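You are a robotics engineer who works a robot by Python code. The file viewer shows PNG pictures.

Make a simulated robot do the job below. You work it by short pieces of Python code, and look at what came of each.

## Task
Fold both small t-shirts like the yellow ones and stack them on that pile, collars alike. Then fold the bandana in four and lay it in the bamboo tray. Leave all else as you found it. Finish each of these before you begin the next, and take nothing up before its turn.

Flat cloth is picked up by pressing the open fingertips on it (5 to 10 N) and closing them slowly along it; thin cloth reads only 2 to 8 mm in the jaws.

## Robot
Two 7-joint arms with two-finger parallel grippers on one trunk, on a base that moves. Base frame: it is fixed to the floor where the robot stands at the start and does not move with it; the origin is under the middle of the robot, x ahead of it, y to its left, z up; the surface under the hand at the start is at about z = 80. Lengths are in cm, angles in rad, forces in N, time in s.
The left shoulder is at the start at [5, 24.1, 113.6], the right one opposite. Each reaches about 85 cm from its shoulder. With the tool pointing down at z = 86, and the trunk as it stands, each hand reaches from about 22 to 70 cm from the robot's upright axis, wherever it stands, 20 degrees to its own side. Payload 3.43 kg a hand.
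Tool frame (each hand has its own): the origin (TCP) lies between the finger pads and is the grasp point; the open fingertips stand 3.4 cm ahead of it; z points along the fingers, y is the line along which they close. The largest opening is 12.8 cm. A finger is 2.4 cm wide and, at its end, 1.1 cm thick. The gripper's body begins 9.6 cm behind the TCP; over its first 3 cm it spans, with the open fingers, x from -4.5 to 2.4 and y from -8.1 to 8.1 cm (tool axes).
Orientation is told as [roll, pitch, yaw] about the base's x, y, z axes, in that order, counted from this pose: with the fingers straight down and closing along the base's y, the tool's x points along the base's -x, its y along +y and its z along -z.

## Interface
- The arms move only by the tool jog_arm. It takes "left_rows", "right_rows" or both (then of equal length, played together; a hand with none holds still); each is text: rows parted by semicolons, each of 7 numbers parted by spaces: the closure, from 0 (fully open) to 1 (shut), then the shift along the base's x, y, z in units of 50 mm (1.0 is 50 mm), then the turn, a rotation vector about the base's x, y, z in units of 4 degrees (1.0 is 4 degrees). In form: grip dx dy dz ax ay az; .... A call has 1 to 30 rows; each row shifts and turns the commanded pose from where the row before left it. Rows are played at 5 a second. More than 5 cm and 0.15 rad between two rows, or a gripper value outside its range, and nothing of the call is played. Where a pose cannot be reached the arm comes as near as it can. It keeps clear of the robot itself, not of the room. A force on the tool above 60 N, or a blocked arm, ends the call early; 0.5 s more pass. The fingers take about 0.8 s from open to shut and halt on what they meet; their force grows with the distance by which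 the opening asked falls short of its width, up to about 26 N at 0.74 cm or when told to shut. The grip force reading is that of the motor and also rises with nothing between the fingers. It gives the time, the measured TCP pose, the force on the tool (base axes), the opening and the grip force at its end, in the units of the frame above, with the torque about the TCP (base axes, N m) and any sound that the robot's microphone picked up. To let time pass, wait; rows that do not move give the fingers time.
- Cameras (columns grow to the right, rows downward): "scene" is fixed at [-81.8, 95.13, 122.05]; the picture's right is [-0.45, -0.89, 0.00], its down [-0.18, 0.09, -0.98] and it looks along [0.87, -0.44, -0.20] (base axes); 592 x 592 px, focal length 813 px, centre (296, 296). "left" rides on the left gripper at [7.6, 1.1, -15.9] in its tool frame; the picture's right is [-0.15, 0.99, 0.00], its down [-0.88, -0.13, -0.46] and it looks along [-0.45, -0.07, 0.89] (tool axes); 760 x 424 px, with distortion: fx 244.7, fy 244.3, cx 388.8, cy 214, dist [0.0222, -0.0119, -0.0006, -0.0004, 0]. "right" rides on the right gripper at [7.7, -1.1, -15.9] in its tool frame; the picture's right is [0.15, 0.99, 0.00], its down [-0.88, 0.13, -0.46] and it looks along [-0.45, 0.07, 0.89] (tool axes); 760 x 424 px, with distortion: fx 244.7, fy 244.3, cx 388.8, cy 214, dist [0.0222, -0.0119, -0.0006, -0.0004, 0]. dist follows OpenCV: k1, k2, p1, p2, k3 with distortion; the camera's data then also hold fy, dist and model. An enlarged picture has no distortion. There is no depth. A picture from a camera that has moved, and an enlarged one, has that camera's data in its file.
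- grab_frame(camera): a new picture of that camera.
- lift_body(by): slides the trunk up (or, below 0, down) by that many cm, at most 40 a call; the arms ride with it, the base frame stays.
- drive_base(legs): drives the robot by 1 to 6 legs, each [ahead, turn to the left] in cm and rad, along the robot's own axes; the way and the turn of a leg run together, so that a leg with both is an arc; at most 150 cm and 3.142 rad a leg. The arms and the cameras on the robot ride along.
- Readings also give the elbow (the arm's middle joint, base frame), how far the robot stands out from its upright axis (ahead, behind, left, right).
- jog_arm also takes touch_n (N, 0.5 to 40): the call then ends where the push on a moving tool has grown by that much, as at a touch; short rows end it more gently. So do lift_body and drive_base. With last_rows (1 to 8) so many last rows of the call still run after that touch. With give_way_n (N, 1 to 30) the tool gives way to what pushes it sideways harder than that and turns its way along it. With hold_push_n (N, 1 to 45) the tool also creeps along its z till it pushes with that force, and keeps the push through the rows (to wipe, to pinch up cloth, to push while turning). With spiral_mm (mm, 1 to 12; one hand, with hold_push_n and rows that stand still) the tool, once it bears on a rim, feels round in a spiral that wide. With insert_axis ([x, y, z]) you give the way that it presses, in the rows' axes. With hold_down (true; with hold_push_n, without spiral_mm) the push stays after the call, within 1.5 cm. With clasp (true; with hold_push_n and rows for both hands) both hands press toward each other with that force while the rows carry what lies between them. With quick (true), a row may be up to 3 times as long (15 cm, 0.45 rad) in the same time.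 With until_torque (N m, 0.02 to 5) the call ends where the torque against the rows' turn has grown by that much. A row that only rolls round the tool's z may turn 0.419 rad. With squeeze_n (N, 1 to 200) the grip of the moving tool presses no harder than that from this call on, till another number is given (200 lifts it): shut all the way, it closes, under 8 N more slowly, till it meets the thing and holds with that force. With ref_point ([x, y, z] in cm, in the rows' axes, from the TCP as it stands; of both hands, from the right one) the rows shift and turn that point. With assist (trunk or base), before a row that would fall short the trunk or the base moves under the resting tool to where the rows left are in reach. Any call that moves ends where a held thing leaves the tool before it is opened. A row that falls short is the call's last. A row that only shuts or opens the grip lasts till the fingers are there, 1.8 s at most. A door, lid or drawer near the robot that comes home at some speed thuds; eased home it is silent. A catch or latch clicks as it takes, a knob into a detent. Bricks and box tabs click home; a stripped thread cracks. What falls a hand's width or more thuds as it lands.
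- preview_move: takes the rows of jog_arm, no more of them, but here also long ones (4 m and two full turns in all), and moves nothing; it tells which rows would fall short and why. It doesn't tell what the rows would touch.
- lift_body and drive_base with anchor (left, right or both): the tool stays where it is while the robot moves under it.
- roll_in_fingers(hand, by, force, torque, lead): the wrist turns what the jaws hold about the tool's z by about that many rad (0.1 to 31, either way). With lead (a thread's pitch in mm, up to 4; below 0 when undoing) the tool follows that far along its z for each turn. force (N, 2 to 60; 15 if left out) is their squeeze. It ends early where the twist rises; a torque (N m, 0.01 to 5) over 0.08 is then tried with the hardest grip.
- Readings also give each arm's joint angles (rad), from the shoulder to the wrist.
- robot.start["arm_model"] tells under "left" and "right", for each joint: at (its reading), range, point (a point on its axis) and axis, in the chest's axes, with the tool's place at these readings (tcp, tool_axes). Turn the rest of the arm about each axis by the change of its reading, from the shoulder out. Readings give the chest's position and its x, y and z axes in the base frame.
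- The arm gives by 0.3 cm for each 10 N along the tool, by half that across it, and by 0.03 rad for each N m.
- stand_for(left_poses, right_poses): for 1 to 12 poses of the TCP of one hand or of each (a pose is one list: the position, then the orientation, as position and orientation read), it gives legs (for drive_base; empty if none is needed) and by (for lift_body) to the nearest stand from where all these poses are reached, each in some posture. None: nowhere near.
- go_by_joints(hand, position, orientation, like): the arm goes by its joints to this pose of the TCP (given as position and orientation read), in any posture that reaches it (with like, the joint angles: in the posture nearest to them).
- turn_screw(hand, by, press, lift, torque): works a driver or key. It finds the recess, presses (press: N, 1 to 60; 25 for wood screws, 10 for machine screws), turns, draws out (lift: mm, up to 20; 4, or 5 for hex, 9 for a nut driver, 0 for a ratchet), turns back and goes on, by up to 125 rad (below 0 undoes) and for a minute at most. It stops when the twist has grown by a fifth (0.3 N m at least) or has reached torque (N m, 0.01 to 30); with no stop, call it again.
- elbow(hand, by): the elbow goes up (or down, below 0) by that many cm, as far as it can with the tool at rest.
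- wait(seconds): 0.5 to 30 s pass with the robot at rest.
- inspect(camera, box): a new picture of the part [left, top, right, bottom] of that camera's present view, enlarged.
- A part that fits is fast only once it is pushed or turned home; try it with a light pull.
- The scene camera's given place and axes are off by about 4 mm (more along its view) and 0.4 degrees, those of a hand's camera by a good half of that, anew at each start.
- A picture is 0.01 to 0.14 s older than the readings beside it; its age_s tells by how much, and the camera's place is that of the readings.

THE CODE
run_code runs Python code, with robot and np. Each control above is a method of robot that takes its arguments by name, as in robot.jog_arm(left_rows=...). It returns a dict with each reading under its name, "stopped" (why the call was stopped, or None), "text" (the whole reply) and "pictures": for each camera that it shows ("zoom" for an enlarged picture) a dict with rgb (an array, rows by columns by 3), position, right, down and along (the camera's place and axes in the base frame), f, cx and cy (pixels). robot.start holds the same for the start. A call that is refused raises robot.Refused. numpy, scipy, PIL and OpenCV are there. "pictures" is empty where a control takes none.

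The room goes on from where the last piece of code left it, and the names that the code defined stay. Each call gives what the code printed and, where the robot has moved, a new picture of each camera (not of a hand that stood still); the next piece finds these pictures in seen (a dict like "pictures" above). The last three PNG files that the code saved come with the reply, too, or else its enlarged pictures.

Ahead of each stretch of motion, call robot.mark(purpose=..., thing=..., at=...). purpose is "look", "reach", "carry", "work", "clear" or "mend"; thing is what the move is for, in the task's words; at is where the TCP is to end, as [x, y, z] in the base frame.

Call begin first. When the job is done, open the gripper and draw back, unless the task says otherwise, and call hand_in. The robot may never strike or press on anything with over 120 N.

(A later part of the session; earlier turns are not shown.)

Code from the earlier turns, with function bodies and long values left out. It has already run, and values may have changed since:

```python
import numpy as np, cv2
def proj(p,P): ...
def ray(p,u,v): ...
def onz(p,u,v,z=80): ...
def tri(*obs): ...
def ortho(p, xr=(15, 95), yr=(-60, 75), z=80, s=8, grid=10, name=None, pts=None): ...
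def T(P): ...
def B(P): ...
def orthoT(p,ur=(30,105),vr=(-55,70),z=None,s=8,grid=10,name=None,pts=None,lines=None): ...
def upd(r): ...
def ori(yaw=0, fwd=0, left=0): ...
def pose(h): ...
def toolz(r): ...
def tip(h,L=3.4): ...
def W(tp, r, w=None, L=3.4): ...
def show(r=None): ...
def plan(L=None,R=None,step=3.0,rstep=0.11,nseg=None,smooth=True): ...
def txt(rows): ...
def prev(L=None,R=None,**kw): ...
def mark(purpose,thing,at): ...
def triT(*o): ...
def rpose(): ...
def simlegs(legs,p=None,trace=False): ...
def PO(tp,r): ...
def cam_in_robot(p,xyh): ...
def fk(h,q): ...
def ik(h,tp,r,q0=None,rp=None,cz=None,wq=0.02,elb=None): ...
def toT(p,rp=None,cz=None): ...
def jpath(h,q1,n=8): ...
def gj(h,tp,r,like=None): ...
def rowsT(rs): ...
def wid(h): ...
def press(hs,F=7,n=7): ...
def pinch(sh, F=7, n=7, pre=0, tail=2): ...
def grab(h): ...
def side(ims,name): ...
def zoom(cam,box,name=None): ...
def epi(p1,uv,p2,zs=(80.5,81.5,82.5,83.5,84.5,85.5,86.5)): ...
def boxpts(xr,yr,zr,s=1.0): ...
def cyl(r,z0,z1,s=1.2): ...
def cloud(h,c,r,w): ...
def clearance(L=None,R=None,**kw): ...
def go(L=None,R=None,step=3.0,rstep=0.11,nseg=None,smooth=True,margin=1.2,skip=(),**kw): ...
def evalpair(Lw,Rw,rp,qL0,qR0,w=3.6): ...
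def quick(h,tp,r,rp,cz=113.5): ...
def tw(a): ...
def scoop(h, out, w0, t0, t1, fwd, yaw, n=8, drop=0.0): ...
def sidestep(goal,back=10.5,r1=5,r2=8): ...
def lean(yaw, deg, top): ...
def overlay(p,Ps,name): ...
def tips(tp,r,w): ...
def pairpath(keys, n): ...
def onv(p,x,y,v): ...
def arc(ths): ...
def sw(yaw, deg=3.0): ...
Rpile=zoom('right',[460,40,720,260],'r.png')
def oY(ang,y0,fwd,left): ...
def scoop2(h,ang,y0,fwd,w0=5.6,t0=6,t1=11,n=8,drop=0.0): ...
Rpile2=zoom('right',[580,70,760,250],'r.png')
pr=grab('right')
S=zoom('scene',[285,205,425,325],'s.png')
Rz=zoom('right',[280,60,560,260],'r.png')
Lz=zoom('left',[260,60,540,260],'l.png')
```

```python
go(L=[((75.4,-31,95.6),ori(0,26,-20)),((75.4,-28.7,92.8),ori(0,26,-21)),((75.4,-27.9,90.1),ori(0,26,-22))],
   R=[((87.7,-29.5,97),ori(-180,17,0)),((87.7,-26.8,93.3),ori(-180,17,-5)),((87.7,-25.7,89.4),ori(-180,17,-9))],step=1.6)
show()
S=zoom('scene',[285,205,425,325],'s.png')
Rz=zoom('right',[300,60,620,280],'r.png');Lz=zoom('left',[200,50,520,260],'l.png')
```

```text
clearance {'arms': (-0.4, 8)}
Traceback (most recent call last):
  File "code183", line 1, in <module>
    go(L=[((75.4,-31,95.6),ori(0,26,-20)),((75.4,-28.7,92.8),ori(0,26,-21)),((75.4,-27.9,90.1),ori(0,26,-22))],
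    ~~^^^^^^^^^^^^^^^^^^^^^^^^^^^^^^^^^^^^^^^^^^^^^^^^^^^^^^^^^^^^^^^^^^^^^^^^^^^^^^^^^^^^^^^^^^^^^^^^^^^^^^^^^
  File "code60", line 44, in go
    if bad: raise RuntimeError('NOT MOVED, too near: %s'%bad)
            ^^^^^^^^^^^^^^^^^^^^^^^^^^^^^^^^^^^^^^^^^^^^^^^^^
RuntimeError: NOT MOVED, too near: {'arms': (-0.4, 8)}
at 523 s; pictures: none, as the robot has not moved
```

```python
Lw=[((75.4,-31,95.6),ori(0,27,-20)),((75.4,-28.7,92.8),ori(0,28,-21)),((75.4,-27.9,90.1),ori(0,29,-22))]
Rw=[((87.7,-29.5,97),ori(-180,16,4)),((87.7,-26.8,93.3),ori(-180,15,3)),((87.7,-25.7,89.4),ori(-180,15,2))]
print(clearance(Lw,Rw,step=1.6))
go(L=Lw,R=Rw,step=1.6)
show()
S=zoom('scene',[285,205,425,325],'s.png')
Rz=zoom('right',[300,60,620,280],'r.png');Lz=zoom('left',[200,50,520,260],'l.png')
```

```text
{'r-wall': (3.7, 5), 'arms': (3.0, 8)}
clearance {'r-wall': (3.7, 5), 'arms': (3.0, 8)}
left tip [ 75.36 -27.99  90.09] z [ 0.47 -0.36 -0.8 ] y [ 0.09  0.93 -0.36] w 0.82 gf 20.4 F [ 1.24  0.68 -0.2 ] j [ 1.6   0.3  -1.67  1.79 -2.07  1.06 -1.53]
right tip [ 87.66 -25.63  89.37] z [ 0.26  0.04 -0.97] y [ 0.01 -1.   -0.04] w 0.69 gf 13.0 F [ 3.19 -6.24  0.8 ] j [ 1.6   0.19 -1.56  1.02 -1.73  1.4   0.88]
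t 525.5 robot [ 23.14 -21.51] 0.037 chest z 113.86 stopped None
at 526 s; pictures: scene, right, left, s.png, r.png, l.png
```

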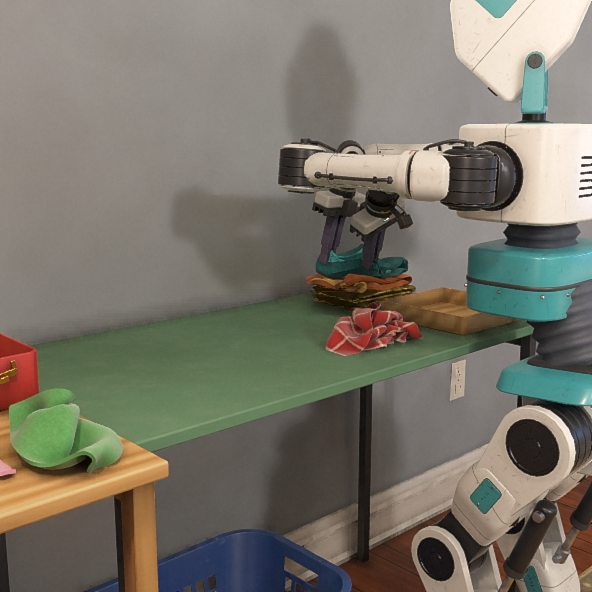

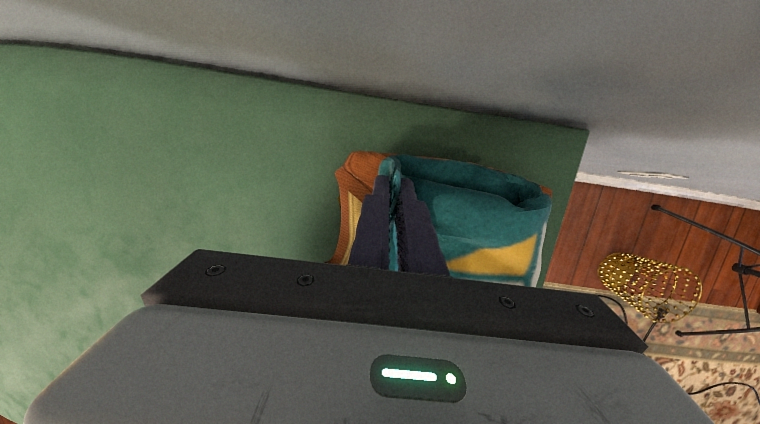

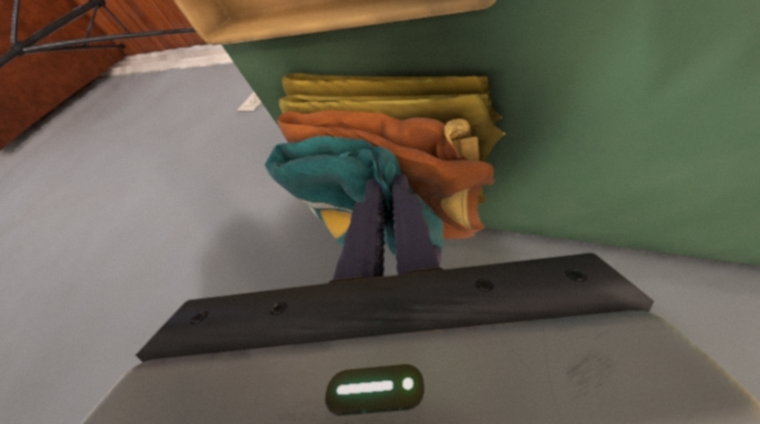

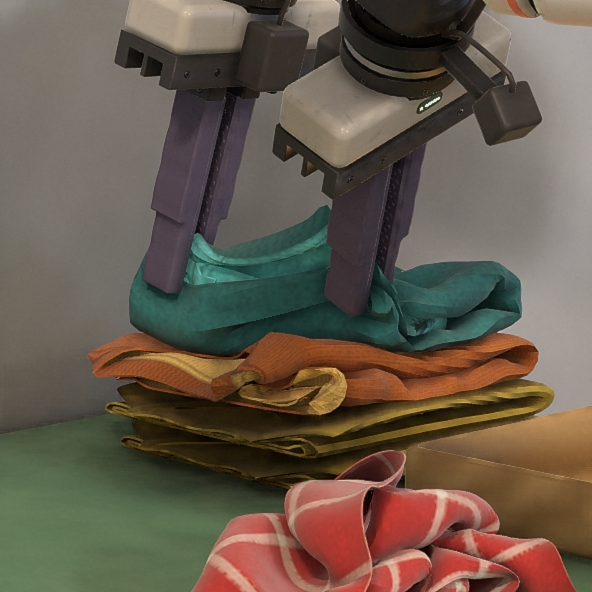

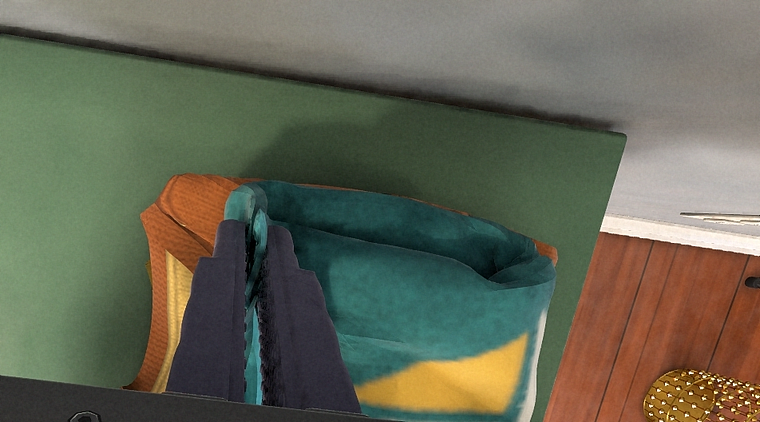

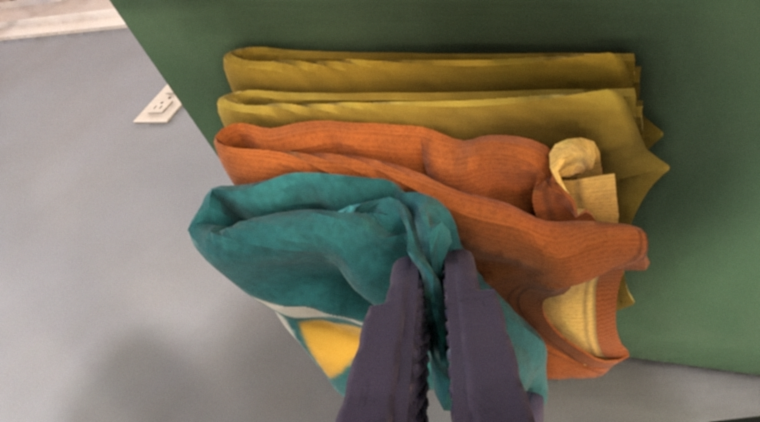

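```python
mark('clear','second t-shirt',(87.3,-19,96))
go(L=[((75.4,-27.4,90.2),ori(0,29,-20),1.9),((75.4,-26.2,90.8),ori(0,29,-16),3.2),((75.4,-24.2,91.0),ori(0,29,-14),3.2),((75.4,-22.0,91.0),ori(0,29,-14),3.2),((75,-20.3,92.5),ori(0,29,-14),3.2),((73,-19,98),ori(0,28,-14),3.2)],
   R=[((87.6,-25.1,89.4),ori(-180,15,2),1.8),((87.6,-23.9,89.8),ori(-180,15,2),3.2),((87.6,-21.9,89.9),ori(-180,15,2),3.2),((87.6,-19.9,89.9),ori(-180,15,2),3.2),((87.5,-18.8,91.5),ori(-180,15,2),3.2),((86,-19,98),ori(-180,14,2),3.2)],step=1.2,smooth=False)
show()
S=zoom('scene',[285,205,425,325],'s.png')
Rz=zoom('right',[340,90,620,280],'r.png');Lz=zoom('left',[200,70,460,260],'l.png')
```

```text
clearance {'r-wall': (3.8, 0), 'arms': (1.2, 4)}
left tip [ 73.01 -18.99  97.98] z [ 0.46 -0.23 -0.86] y [ 0.06  0.97 -0.23] w 3.21 gf 0.0 F [ 1.44  0.31 -2.4 ] j [ 1.8   0.5  -1.58  1.95 -1.8   1.28 -1.67]
right tip [ 86.07 -19.05  98.06] z [ 0.24  0.03 -0.97] y [ 0.01 -1.   -0.03] w 3.21 gf 0.2 F [ 5.3  -6.12 -1.4 ] j [ 1.74 -0.03 -1.5   0.8  -1.66  1.55  0.86]
t 528.9 robot [ 23.14 -21.51] 0.037 chest z 113.86 stopped None
at 529 s; pictures: scene, right, left, s.png, r.png, l.png
```

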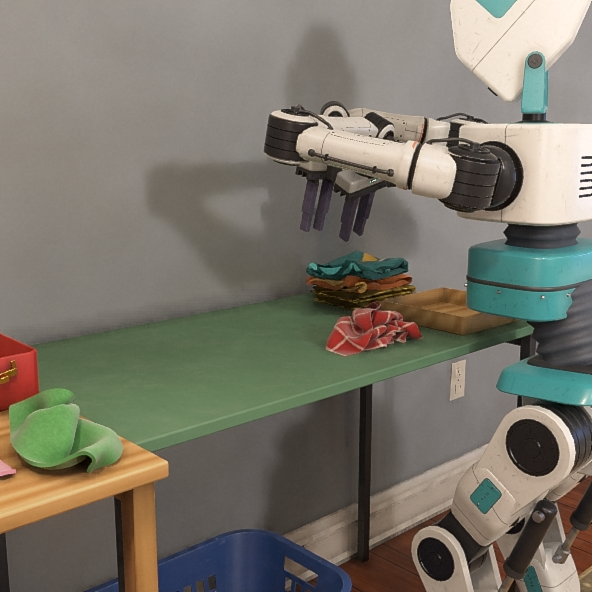

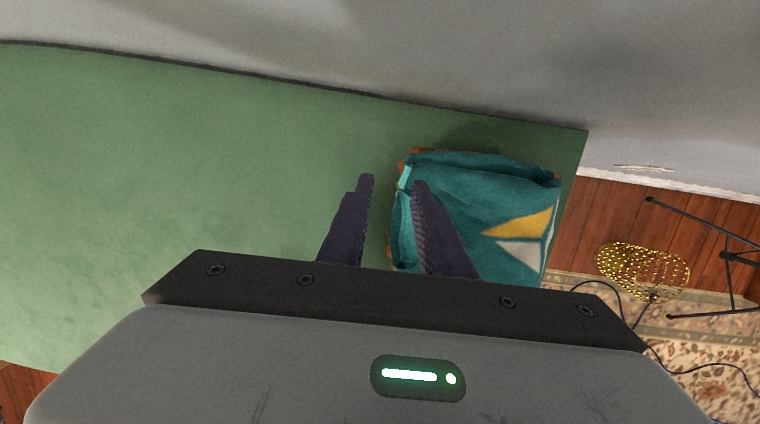

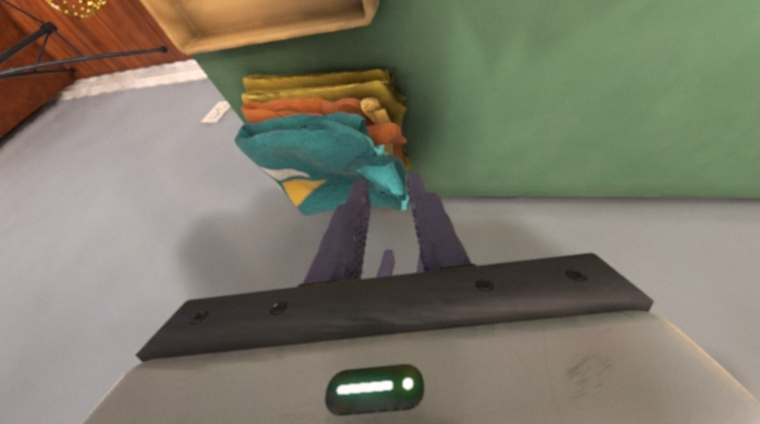

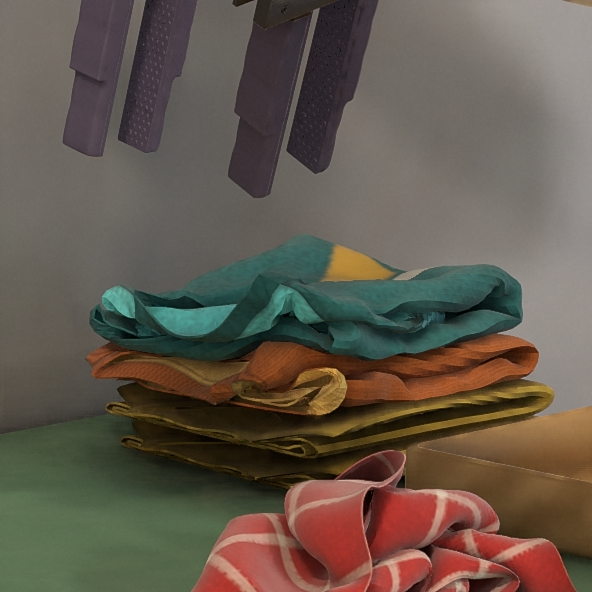

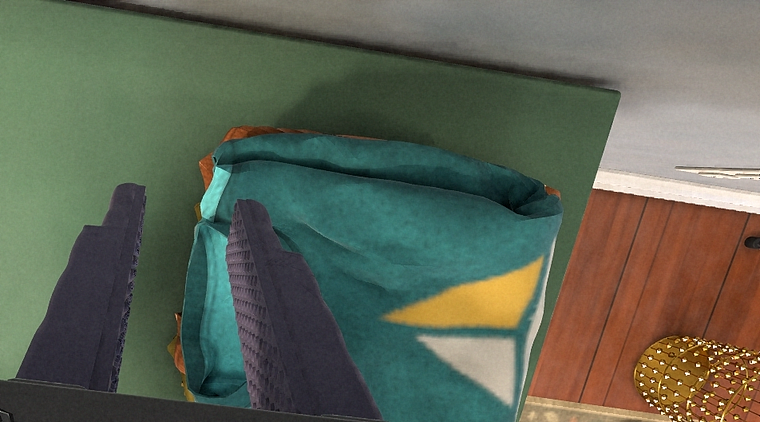

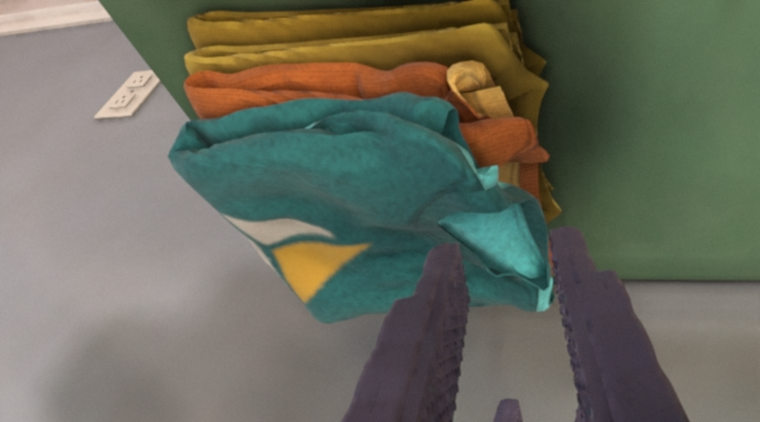

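```python
print('far fold corner',triT((Rz,562,215),(Lz,320,322),(S,305,236)))
print('near fold corner',triT((Lz,169,155),(S,520,285)))
print('near hem corner',triT((Lz,455,105),(S,370,350)))
print('far collar corner',triT((Rz,216,165),(Lz,545,308),(S,115,290)))
print('collar near',triT((Rz,187,393),(Lz,497,170),(S,285,287)))
print('sail tip',triT((Rz,381,319),(Lz,370,245)))
orthoT(Rz,(66,96),(-48,-14),z=90,s=20,grid=2,name='o1.png');
```

```text
far fold corner (array([ 88.4 , -38.29,  91.1 ]), [0.17, 0.39, 0.27])
near fold corner (array([ 72.89, -39.74,  90.03]), [0.06, 0.06])
near hem corner (array([ 71.13, -23.49,  88.75]), [0.99, 0.99])
far collar corner (array([ 87.77, -20.92,  89.76]), [0.53, 0.37, 0.6])
collar near (array([ 74.96, -21.36,  90.95]), [0.83, 0.62, 0.95])
sail tip (array([ 81.23, -31.35,  89.32]), [0.05, 0.05])
at 529 s; pictures: o1.png
```

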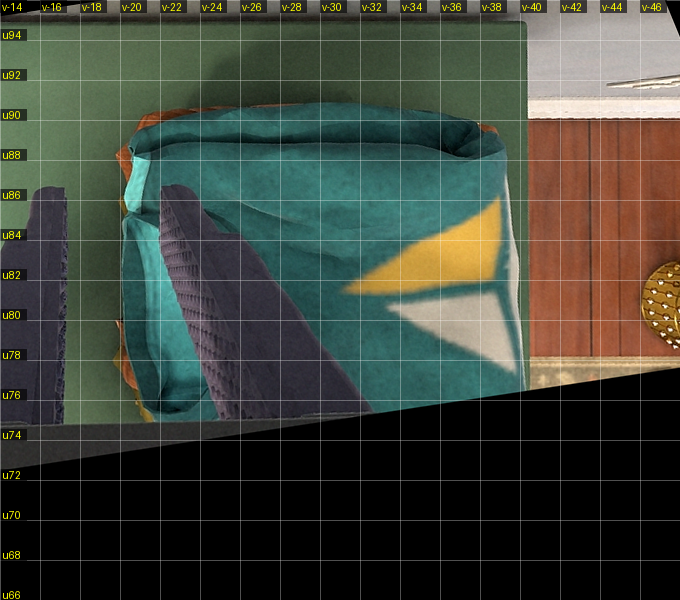

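```python
Sb=zoom('scene',[315,290,430,370],'s.png')
mark('reach','bandana',(55,4,100))
go(L=[((66,-10,101),ori(15,18,-6),3),((57,6,100),ori(45,5,0),3)],
   R=[((80,-21,102),ori(-155,14,4),3),((64,-16,101),ori(-110,8,12),3)],step=2.8,rstep=0.13,margin=1.0)
show()
pl=grab('left');pr=grab('right')
orthoT(pl,(40,70),(-18,14),z=81.5,s=22,grid=2,name='o2.png')
orthoT(pr,(40,70),(-18,14),z=81.5,s=22,grid=2,name='o1.png');
```

```text
clearance {'hands': (1.7, 4)}
left tip [57.03  6.08 99.98] z [ 0.09 -0.   -1.  ] y [-0.7   0.71 -0.06] w 3.21 gf 0.2 F [-0.64 -2.21 -0.7 ] j [ 1.97  1.16 -1.53  2.22 -1.26  1.75 -1.31]
right tip [ 63.93 -15.98 100.98] z [ 0.14  0.2  -0.97] y [ 0.93 -0.35  0.06] w 3.21 gf 0.0 F [ 3.69 -7.01 -0.9 ] j [ 1.76  0.26 -1.35  1.78 -1.48  1.59  0.36]
t 531.8 robot [ 23.14 -21.51] 0.037 chest z 113.86 stopped None
at 532 s; pictures: scene, right, left, s.png, o2.png, o1.png
```

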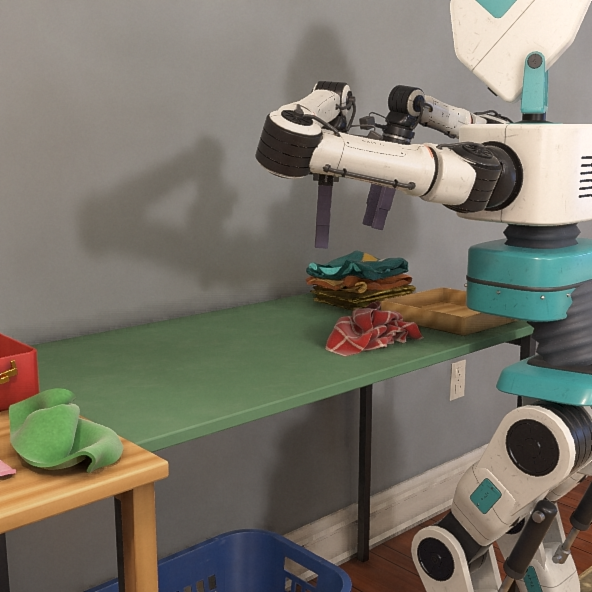

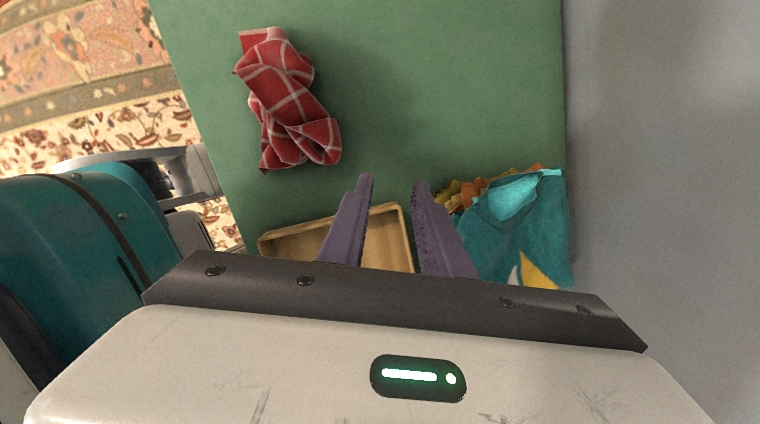

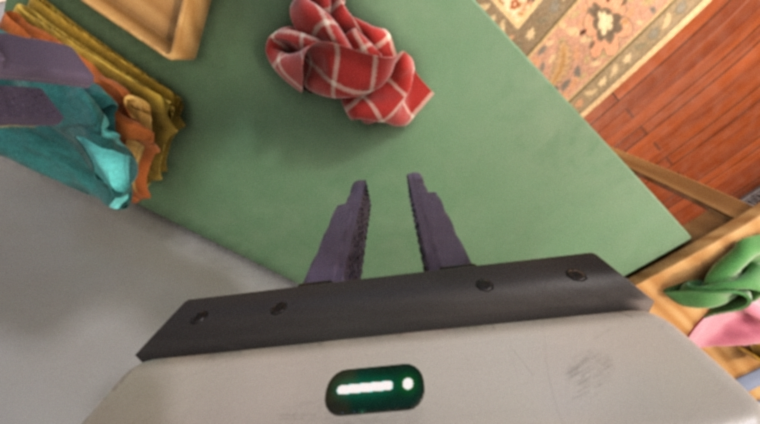

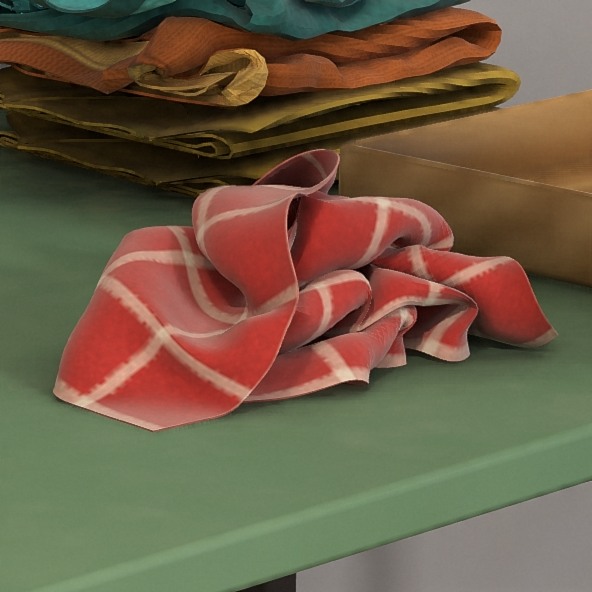

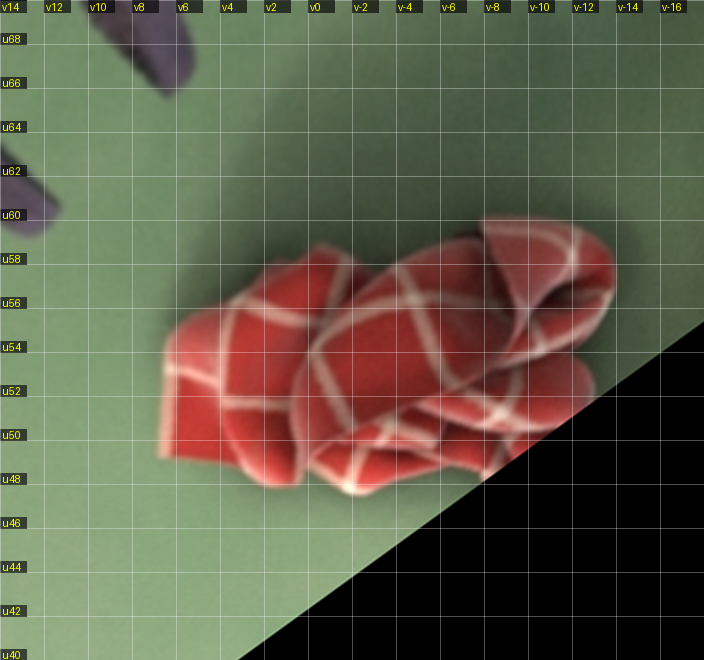

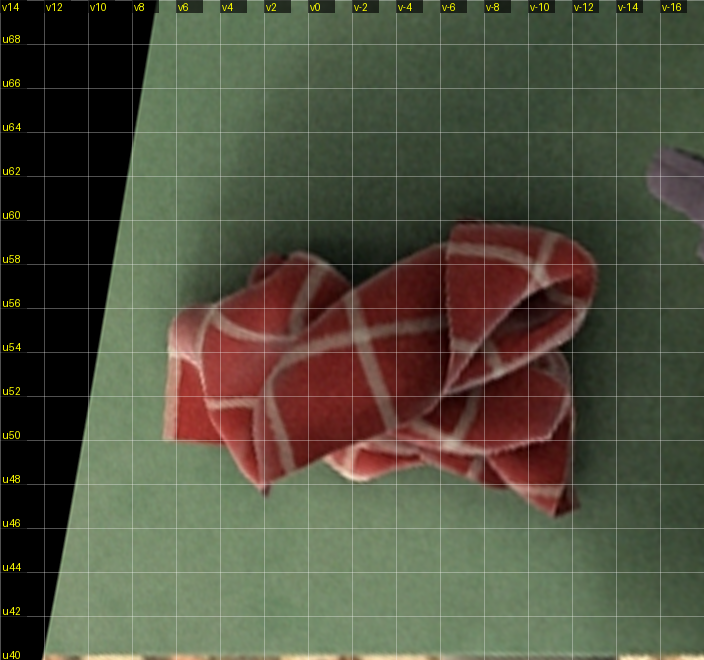

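```python
Rb=zoom('right',[210,15,370,185],'r.png');Lb=zoom('left',[250,0,450,140],'l.png')
Sb2=zoom('scene',[345,298,425,362],'s.png')
```

```text
at 532 s; pictures: r.png, l.png, s.png
```

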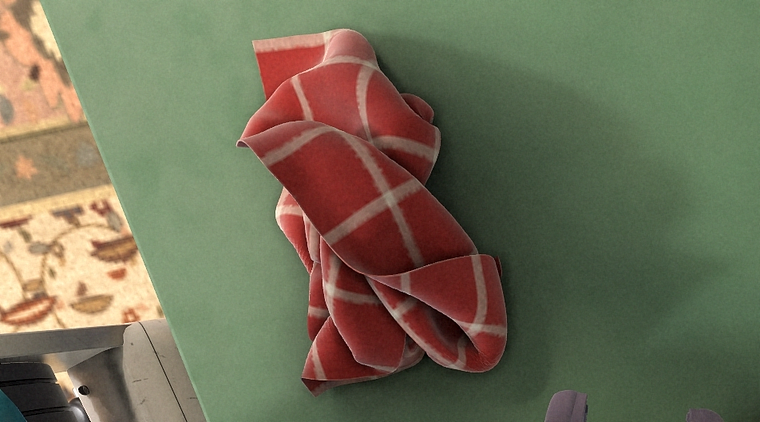

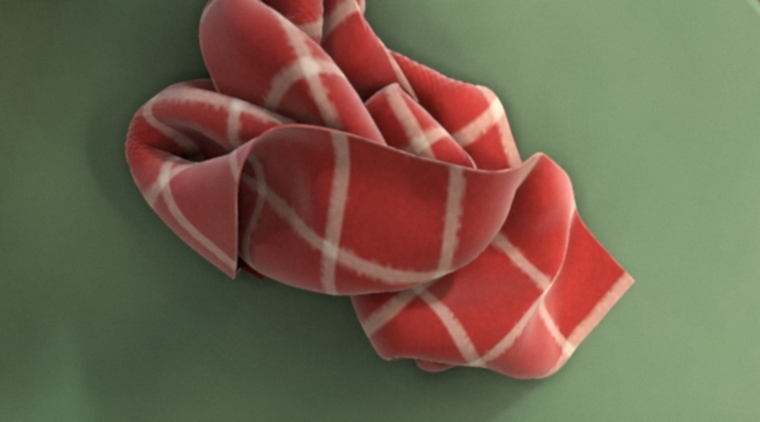

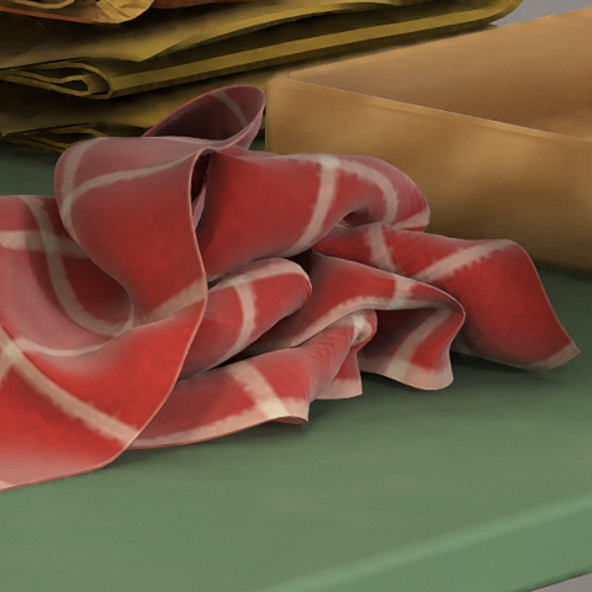

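```python
print('A',triT((Rb,253,41),(Lb,634,280),(Sb,156,430)))
print('C1',triT((Rb,317,394),(Sb2,578,352)))
print('C2',triT((Rb,302,378),(Sb2,578,352)))
print('C top',triT((Rb,302,378),(Sb2,512,243)))
print('B',triT((Rb,497,257),(Lb,236,277)))
print('E2 bend',triT((Rb,238,144),(Lb,541,153),(Sb2,206,295)))
print('stripes on E2',triT((Rb,265,162),(Lb,456,169)),triT((Rb,328,241),(Lb,340,135)))
epi(Sb2,(578,352),Rb,zs=(80.2,80.7,81.2,81.7))
epi(Sb2,(512,243),Rb,zs=(81.5,82.5,83.5,84.5))
Rc=zoom('right',[245,135,315,180],'r.png')
```

```text
A (array([49.41,  7.03, 80.24]), [0.3, 0.18, 0.12])
C1 (array([ 46.59, -12.44,  80.85]), [0.27, 0.27])
C2 (array([ 46.  , -11.41,  81.1 ]), [0.44, 0.44])
C top (array([ 47.57, -11.2 ,  84.  ]), [0.06, 0.06])
B (array([59.81, -7.21, 82.88]), [0.34, 0.34])
E2 bend (array([48.28,  0.69, 84.41]), [0.35, 0.23, 0.13])
stripes on E2 (array([50.49, -1.33, 87.38]), [0.22, 0.22]) (array([52.11, -5.27, 87.07]), [0.21, 0.21])
  z 80.2 [ 48.12 -14.84] [354. 427.]
  z 80.7 [ 46.93 -13.3 ] [325. 409.]
  z 81.2 [ 45.73 -11.76] [295. 390.]
  z 81.7 [ 44.53 -10.21] [263. 370.]
  z 81.5 [ 54.13 -19.36] [461. 476.]
  z 82.5 [ 51.52 -16.06] [402. 439.]
  z 83.5 [ 48.9  -12.77] [337. 398.]
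  z 84.5 [46.28 -9.48] [265. 353.]
at 532 s; pictures: r.png
```

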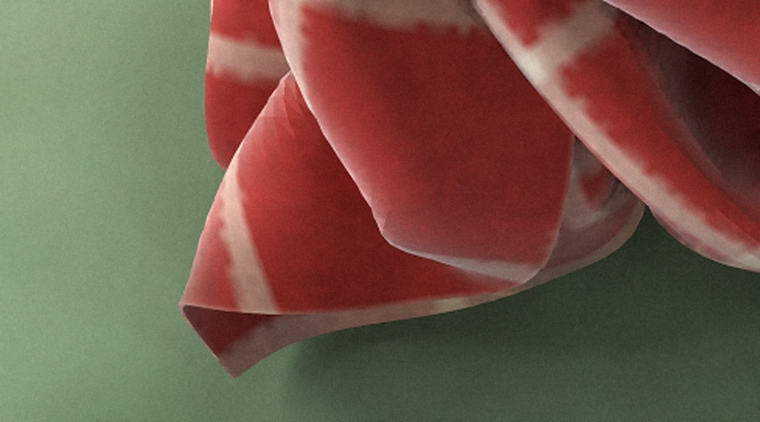

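```python
legs=[[-7.6,0],[0,-1.607],[-24.8,0],[0,1.57]]
print(simlegs(legs))
for tp,o,h in [((47.1,-11.8,80.5),ori(0,12,0),'right'),((47.1,-11.8,80.5),ori(-180,12,0),'right'),((50.4,6.3,80.4),ori(180,0,0),'left'),((50.4,6.3,80.4),ori(135,0,0),'left')]:
    print(h,np.round(quick(h,tp,o,np.array([15.5,3,0])),0),ik(h,tp,o,rp=np.array([15.5,3,0])))
mark('reach','bandana',(50.4,6.3,86))
upd(robot.drive_base(legs=legs))
show()
```

```text
[15.52  3.01  0.  ]
right [24. 43.] (array([ 1.73,  0.71, -2.04,  2.47, -2.  ,  1.29, -1.31]), 0.0, array([ 45.01, -39.96, 116.86]))
right [24. 43.] (array([ 1.24,  0.79, -1.56,  2.47, -2.1 ,  1.63,  1.65]), 0.0, array([ 42.4 , -41.84, 106.41]))
left [37. 18.] (array([ 1.41,  0.37, -1.63,  1.97, -1.75,  1.53,  1.62]), 0.0, array([ 49.79,  36.32, 109.1 ]))
left [37. 18.] (array([ 1.46,  0.36, -1.67,  1.97, -1.72,  1.48,  0.84]), 0.0, array([ 49.99,  36.23, 110.34]))
left tip [49.26 30.68 99.98] z [ 0.09  0.   -1.  ] y [-0.72  0.7  -0.06] w 3.21 gf 0.1 F [-0.65 -0.44 -0.4 ] j [ 1.97  1.16 -1.53  2.22 -1.27  1.75 -1.29]
right tip [ 56.4    8.67 100.98] z [ 0.14  0.21 -0.97] y [ 0.94 -0.34  0.06] w 3.21 gf 0.1 F [ 2.92 -4.28 -1.4 ] j [ 1.75  0.27 -1.34  1.77 -1.48  1.59  0.35]
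t 541.9 robot [15.23  2.35] 0.045 chest z 113.86 stopped None
at 542 s; pictures: scene, right, left
```

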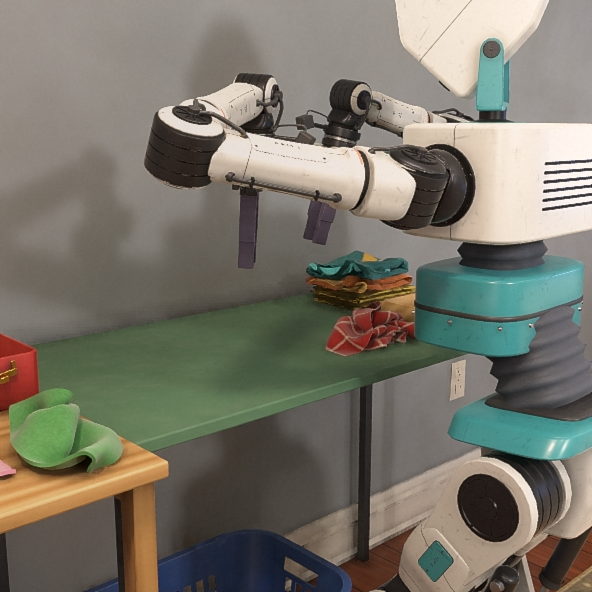

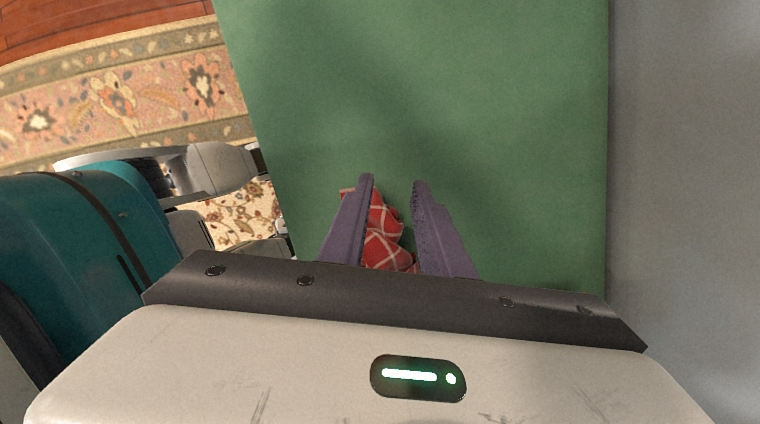

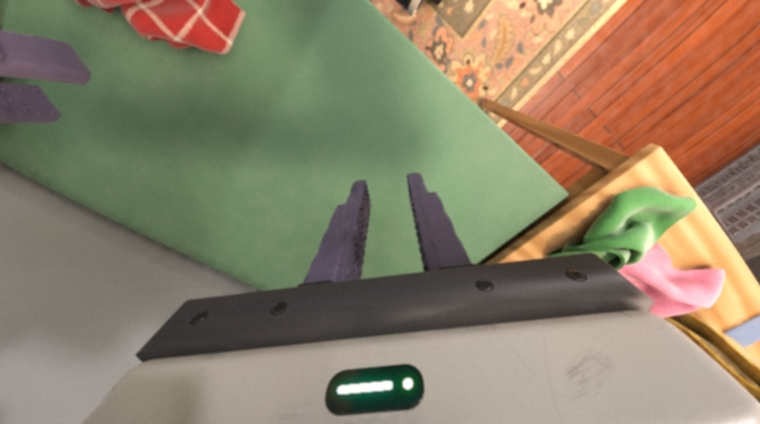

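```python
oL=ori(180,0,-2);oR=ori(-180,11,3)
go(L=[((50,21,97),ori(95,2,-2),3),((50.6,10.5,91),ori(155,0,-2),2.8),((50.6,6.4,84.5),oL,2.8)],
   R=[((52,-5,98),ori(-135,8,8),3),((46.5,-12,93),ori(-168,9,4),3),((46.2,-11.9,86),oR,3)],step=2.6,rstep=0.14)
show()
Lz=zoom('left',[290,90,490,240],'l.png');Rz=zoom('right',[290,80,500,240],'r.png')
```

```text
clearance {'hands': (3.3, 18)}
Traceback (most recent call last):
  File "code191", line 2, in <module>
    go(L=[((50,21,97),ori(95,2,-2),3),((50.6,10.5,91),ori(155,0,-2),2.8),((50.6,6.4,84.5),oL,2.8)],
    ~~^^^^^^^^^^^^^^^^^^^^^^^^^^^^^^^^^^^^^^^^^^^^^^^^^^^^^^^^^^^^^^^^^^^^^^^^^^^^^^^^^^^^^^^^^^^^^
  File "code60", line 45, in go
    return _go(L,R,step,rstep,nseg,smooth,**kw)
  File "code25", line 10, in go
    if 'every row is in reach' not in t: raise RuntimeError('NOT MOVED (%d rows): '%n+t)
                                         ^^^^^^^^^^^^^^^^^^^^^^^^^^^^^^^^^^^^^^^^^^^^^^^
RuntimeError: NOT MOVED (19 rows): right hand would fall short: row 16, 17, 18 (row 16: joint 4 at its end (1 is at the shoulder); short by 0.7 cm and 0.035 rad; the last pose is in reach with the trunk moved by -10.0 cm; with assist the robot looks for a place from which the rows are in reach)
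at 542 s; pictures: scene
```

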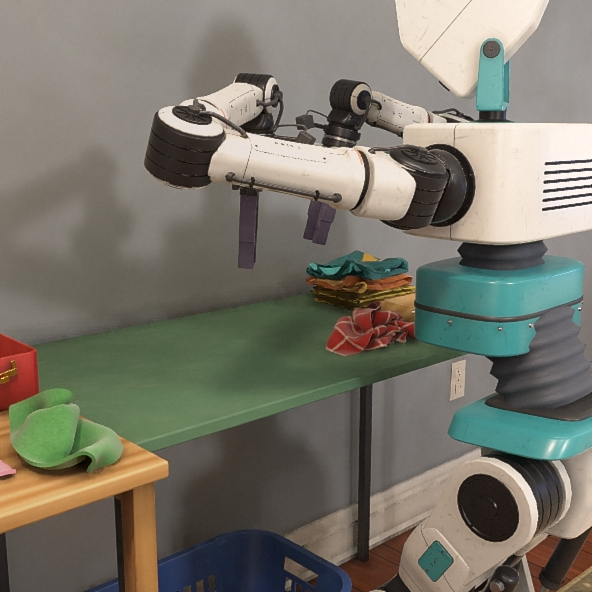

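```python
oR=ori(-180,5,0)
go(L=[((50,21,97),ori(95,2,-2),3),((50.6,10.5,91),ori(155,0,-2),2.8),((50.6,6.4,84.5),oL,2.8)],
   R=[((52,-5,98),ori(-135,6,8),3),((47.2,-12,93),ori(-168,3,2),3),((46.5,-11.9,86),oR,3)],step=2.6,rstep=0.14)
show()
Lz=zoom('left',[290,90,490,240],'l.png');Rz=zoom('right',[290,80,500,240],'r.png')
```

```text
clearance {'hands': (2.6, 18)}
left tip [50.6   6.38 84.5 ] z [-0.   -0.04 -1.  ] y [ 0.   -1.    0.04] w 2.92 gf 0.0 F [-0.11 -3.61  0.2 ] j [ 1.81  0.31 -1.89  1.97 -1.45  1.23  1.56]
right tip [ 46.51 -11.95  85.97] z [ 0.09  0.   -1.  ] y [ 0. -1. -0.] w 3.21 gf 0.2 F [ 2.05 -6.22 -0.4 ] j [ 1.53  0.85 -1.57  2.45 -1.7   1.57  1.65]
t 546.3 robot [15.22  2.35] 0.045 chest z 113.79 stopped None
at 546 s; pictures: scene, right, left, l.png, r.png
```

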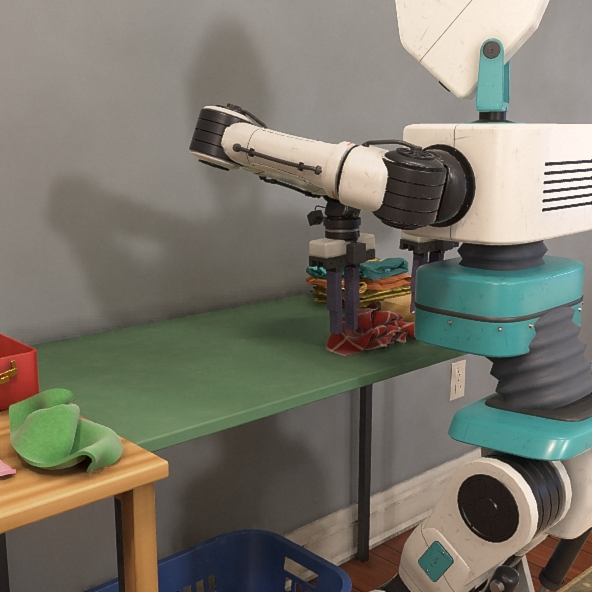

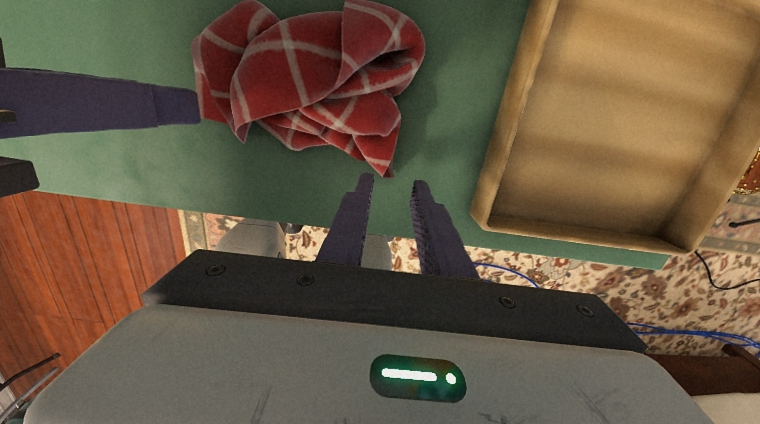

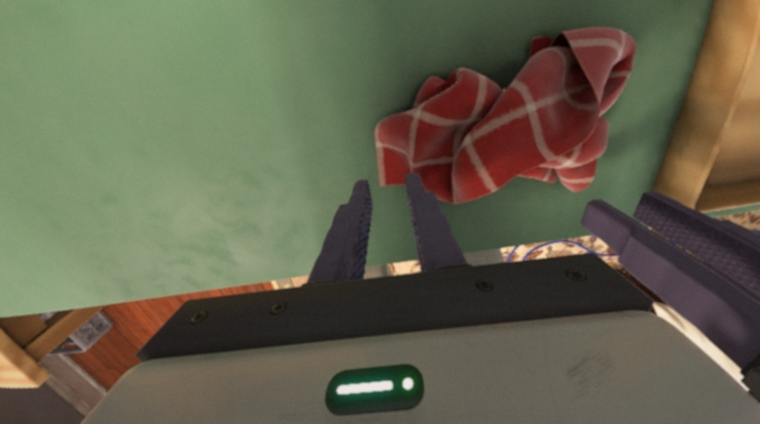

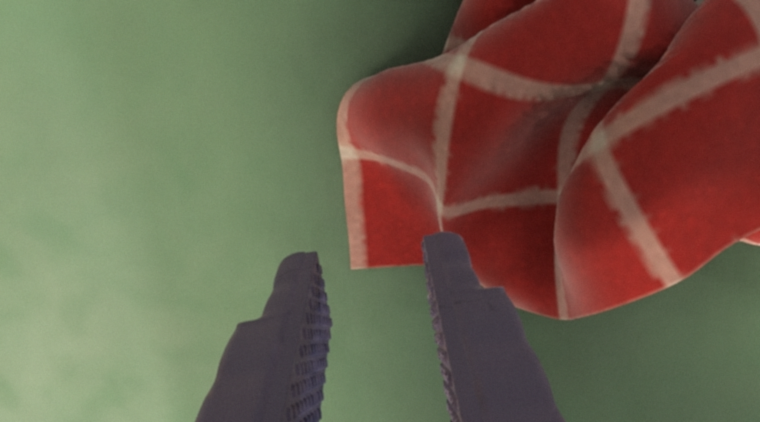

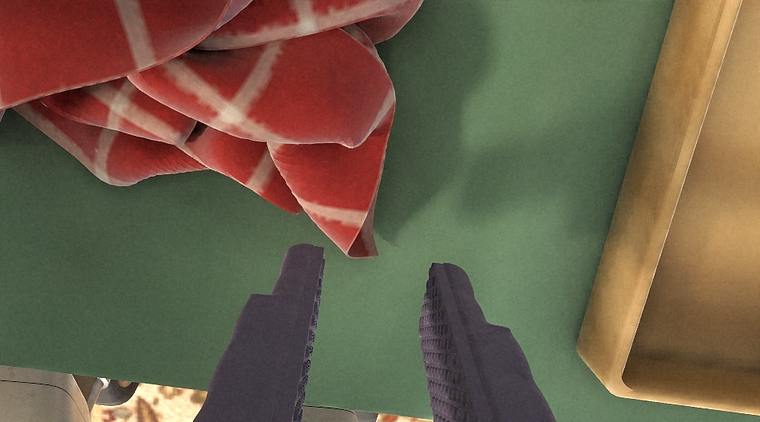

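```python
print('C',triT((Rz,378,256),(Rc,236,377),(Sb2,578,352)), triT((Rz,378,256),(Rc,236,377)))
print('Ctop',triT((Rz,348,255),(Rc,181,305),(Sb2,512,243)))
print('A',triT((Lz,351,269),(Lb,634,280),(Sb,156,430)),np.round(T(onz(Lz,351,269,80.25)),2),np.round(T(onz(Lz,345,180,80.4)),2))
Rtray=zoom('right',[450,0,760,290],'r.png')
```

```text
C (array([ 46.52, -12.55,  80.87]), [0.05, 0.2, 0.15]) (array([ 46.36, -12.52,  80.16]), [0.11, 0.11])
Ctop (array([ 47.39, -11.2 ,  84.04]), [0.3, 0.11, 0.21])
A (array([49.36,  7.08, 80.2 ]), [0.29, 0.16, 0.14]) [49.59  7.28 80.25] [52.83  6.96 80.4 ]
at 546 s; pictures: r.png
```

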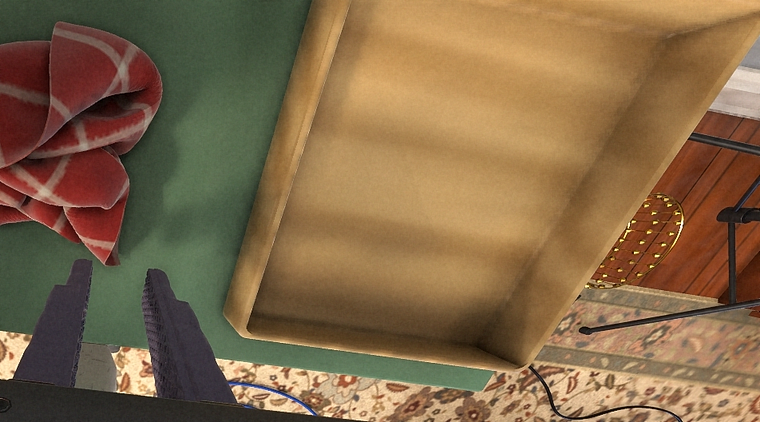

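```python
oR=ori(-180,6,0)
go(L=[((50.7,6.35,82.2),ori(180,0,-1),2.9),((50.7,6.35,80.35),ori(180,0,-1),2.9)],R=[((46.8,-11.7,83),oR,3.2),((47.05,-11.7,80.5),oR,3.2)],step=1.4)
show()
pinch({'left':(0,-1.25),'right':(0,-0.3)},F=6,pre=4,n=7)
show()
mark('work','bandana',(52,13,92))
go(L=[((50.7,5.6,83),ori(178,0,-1)),((51,9,88),ori(160,0,-2)),((52,13,93),ori(135,0,-2))],R=[((47.1,-12,83),ori(-178,5,0)),((48.5,-11.5,88),ori(-160,2,0)),((51,-10,93),ori(-135,2,0))],step=2.0)
show()
S=zoom('scene',[270,230,430,390],'s.png')
```

```text
clearance {'hands': (2.1, 4)}
left tip [50.65  6.32 80.34] z [ 0.   -0.02 -1.  ] y [-0.   -1.    0.02] w 2.92 gf 0.0 F [-0.92 -3.17  0.9 ] j [ 1.74  0.27 -1.95  1.94 -1.54  1.19  1.59]
right tip [ 47.03 -11.73  80.54] z [ 0.1  -0.   -0.99] y [-0.01 -1.    0.  ] w 3.21 gf 0.0 F [ 3.75 -6.09  0.5 ] j [ 1.42  0.82 -1.7   2.42 -1.92  1.51  1.67]
t 548.0 robot [15.23  2.35] 0.045 chest z 113.76 stopped None
left tip [50.73  5.15 80.12] z [ 0.01 -0.01 -1.  ] y [ 0.   -1.    0.01] w 0.34 gf 2.9 F [-1.04 -0.01  5.4 ] j [ 1.73  0.23 -1.94  1.91 -1.54  1.19  1.61]
right tip [ 47.1  -11.89  80.09] z [ 0.11  0.01 -0.99] y [ 0. -1. -0.] w 0.25 gf 2.9 F [ 3.35 -3.16  7.7 ] j [ 1.41  0.84 -1.7   2.42 -1.94  1.49  1.65]
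t 550.9 robot [15.22  2.35] 0.045 chest z 113.77 stopped None
clearance {'hands': (1.3, 0)}
left tip [52.01 12.94 92.75] z [-0.01 -0.03 -1.  ] y [-0.71 -0.7   0.03] w 0.21 gf 25.7 F [-0.46 -3.72 -1.1 ] j [ 1.9   0.55 -1.73  2.02 -1.3   1.44  0.59]
right tip [ 51.   -10.11  92.79] z [ 0.04 -0.01 -1.  ] y [ 0.7  -0.71  0.03] w 0.19 gf 1.0 F [ 3.19 -6.24 -1.  ] j [ 1.68  0.74 -1.47  2.2  -1.44  1.67  0.74]
t 553.5 robot [15.23  2.35] 0.045 chest z 113.86 stopped None
at 554 s; pictures: scene, right, left, s.png
```

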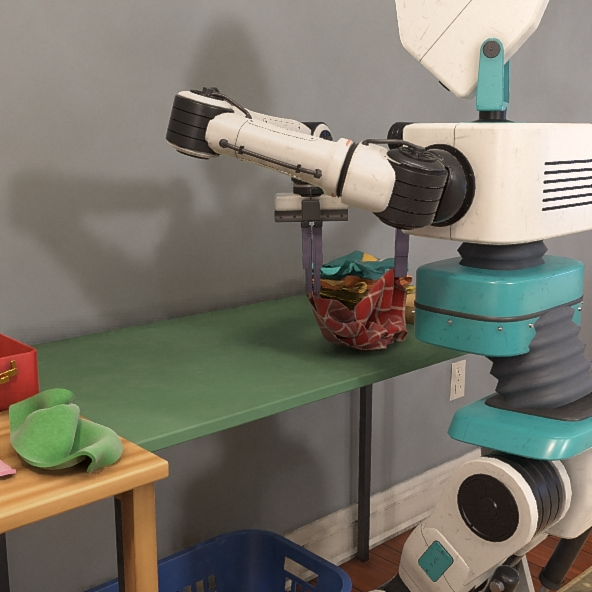

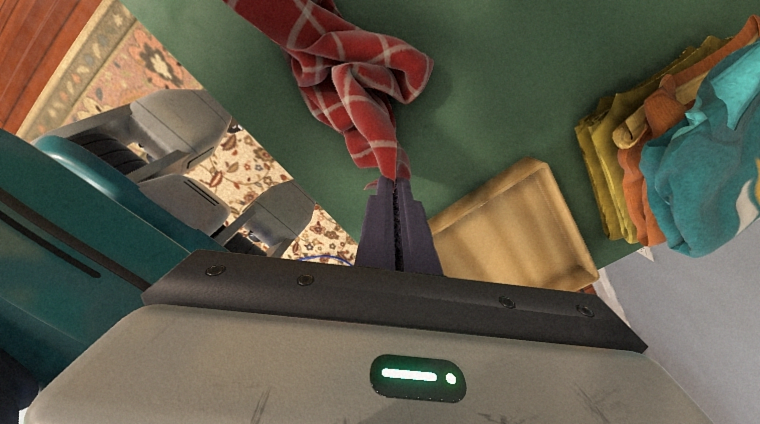

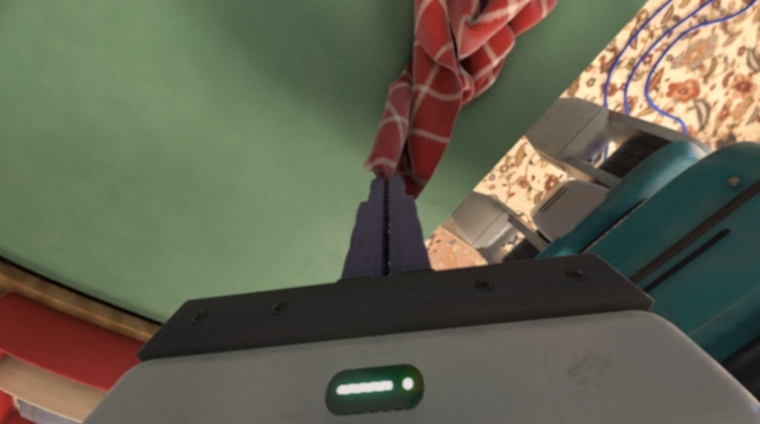

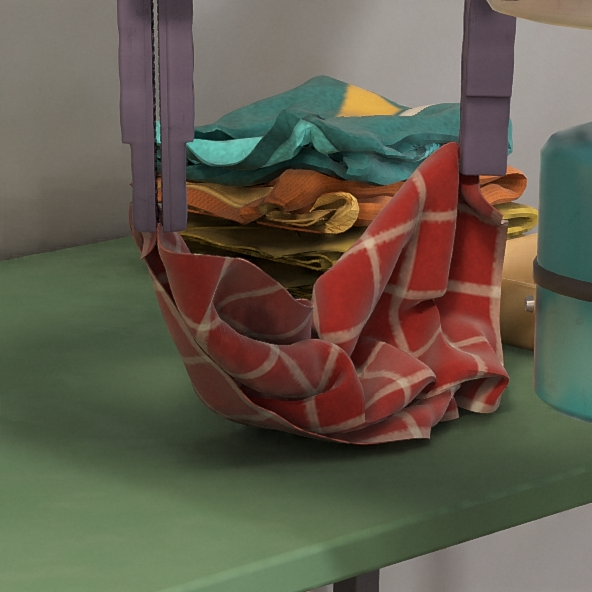

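```python
go(L=[((54,18,102),ori(112,6,-2)),((57,22,113),ori(95,16,0)),((60,24,124),ori(90,28,0))],R=[((53.5,-9.5,102),ori(-112,6,0)),((57,-9,113),ori(-95,16,0)),((60,-9,124),ori(-90,28,0))],step=2.6)
show()
S=zoom('scene',[180,80,440,380],'s.png')
```

```text
left tip [ 59.97  24.01 123.98] z [ 0.47 -0.01 -0.88] y [-0.88  0.   -0.47] w 0.21 gf 25.9 F [-0.64 -3.98 -2.5 ] j [ 2.39  0.72 -1.48  1.66 -1.27  1.83 -0.62]
right tip [ 60.04  -8.98 123.94] z [ 0.47  0.   -0.88] y [0.88 0.   0.47] w 0.19 gf 0.9 F [ 2.31 -3.17 -1.5 ] j [ 2.45  0.56 -1.53  1.65 -1.22  1.8  -0.39]
t 557.1 robot [15.23  2.35] 0.045 chest z 113.83 stopped None
at 558 s; pictures: scene, right, left, s.png
```

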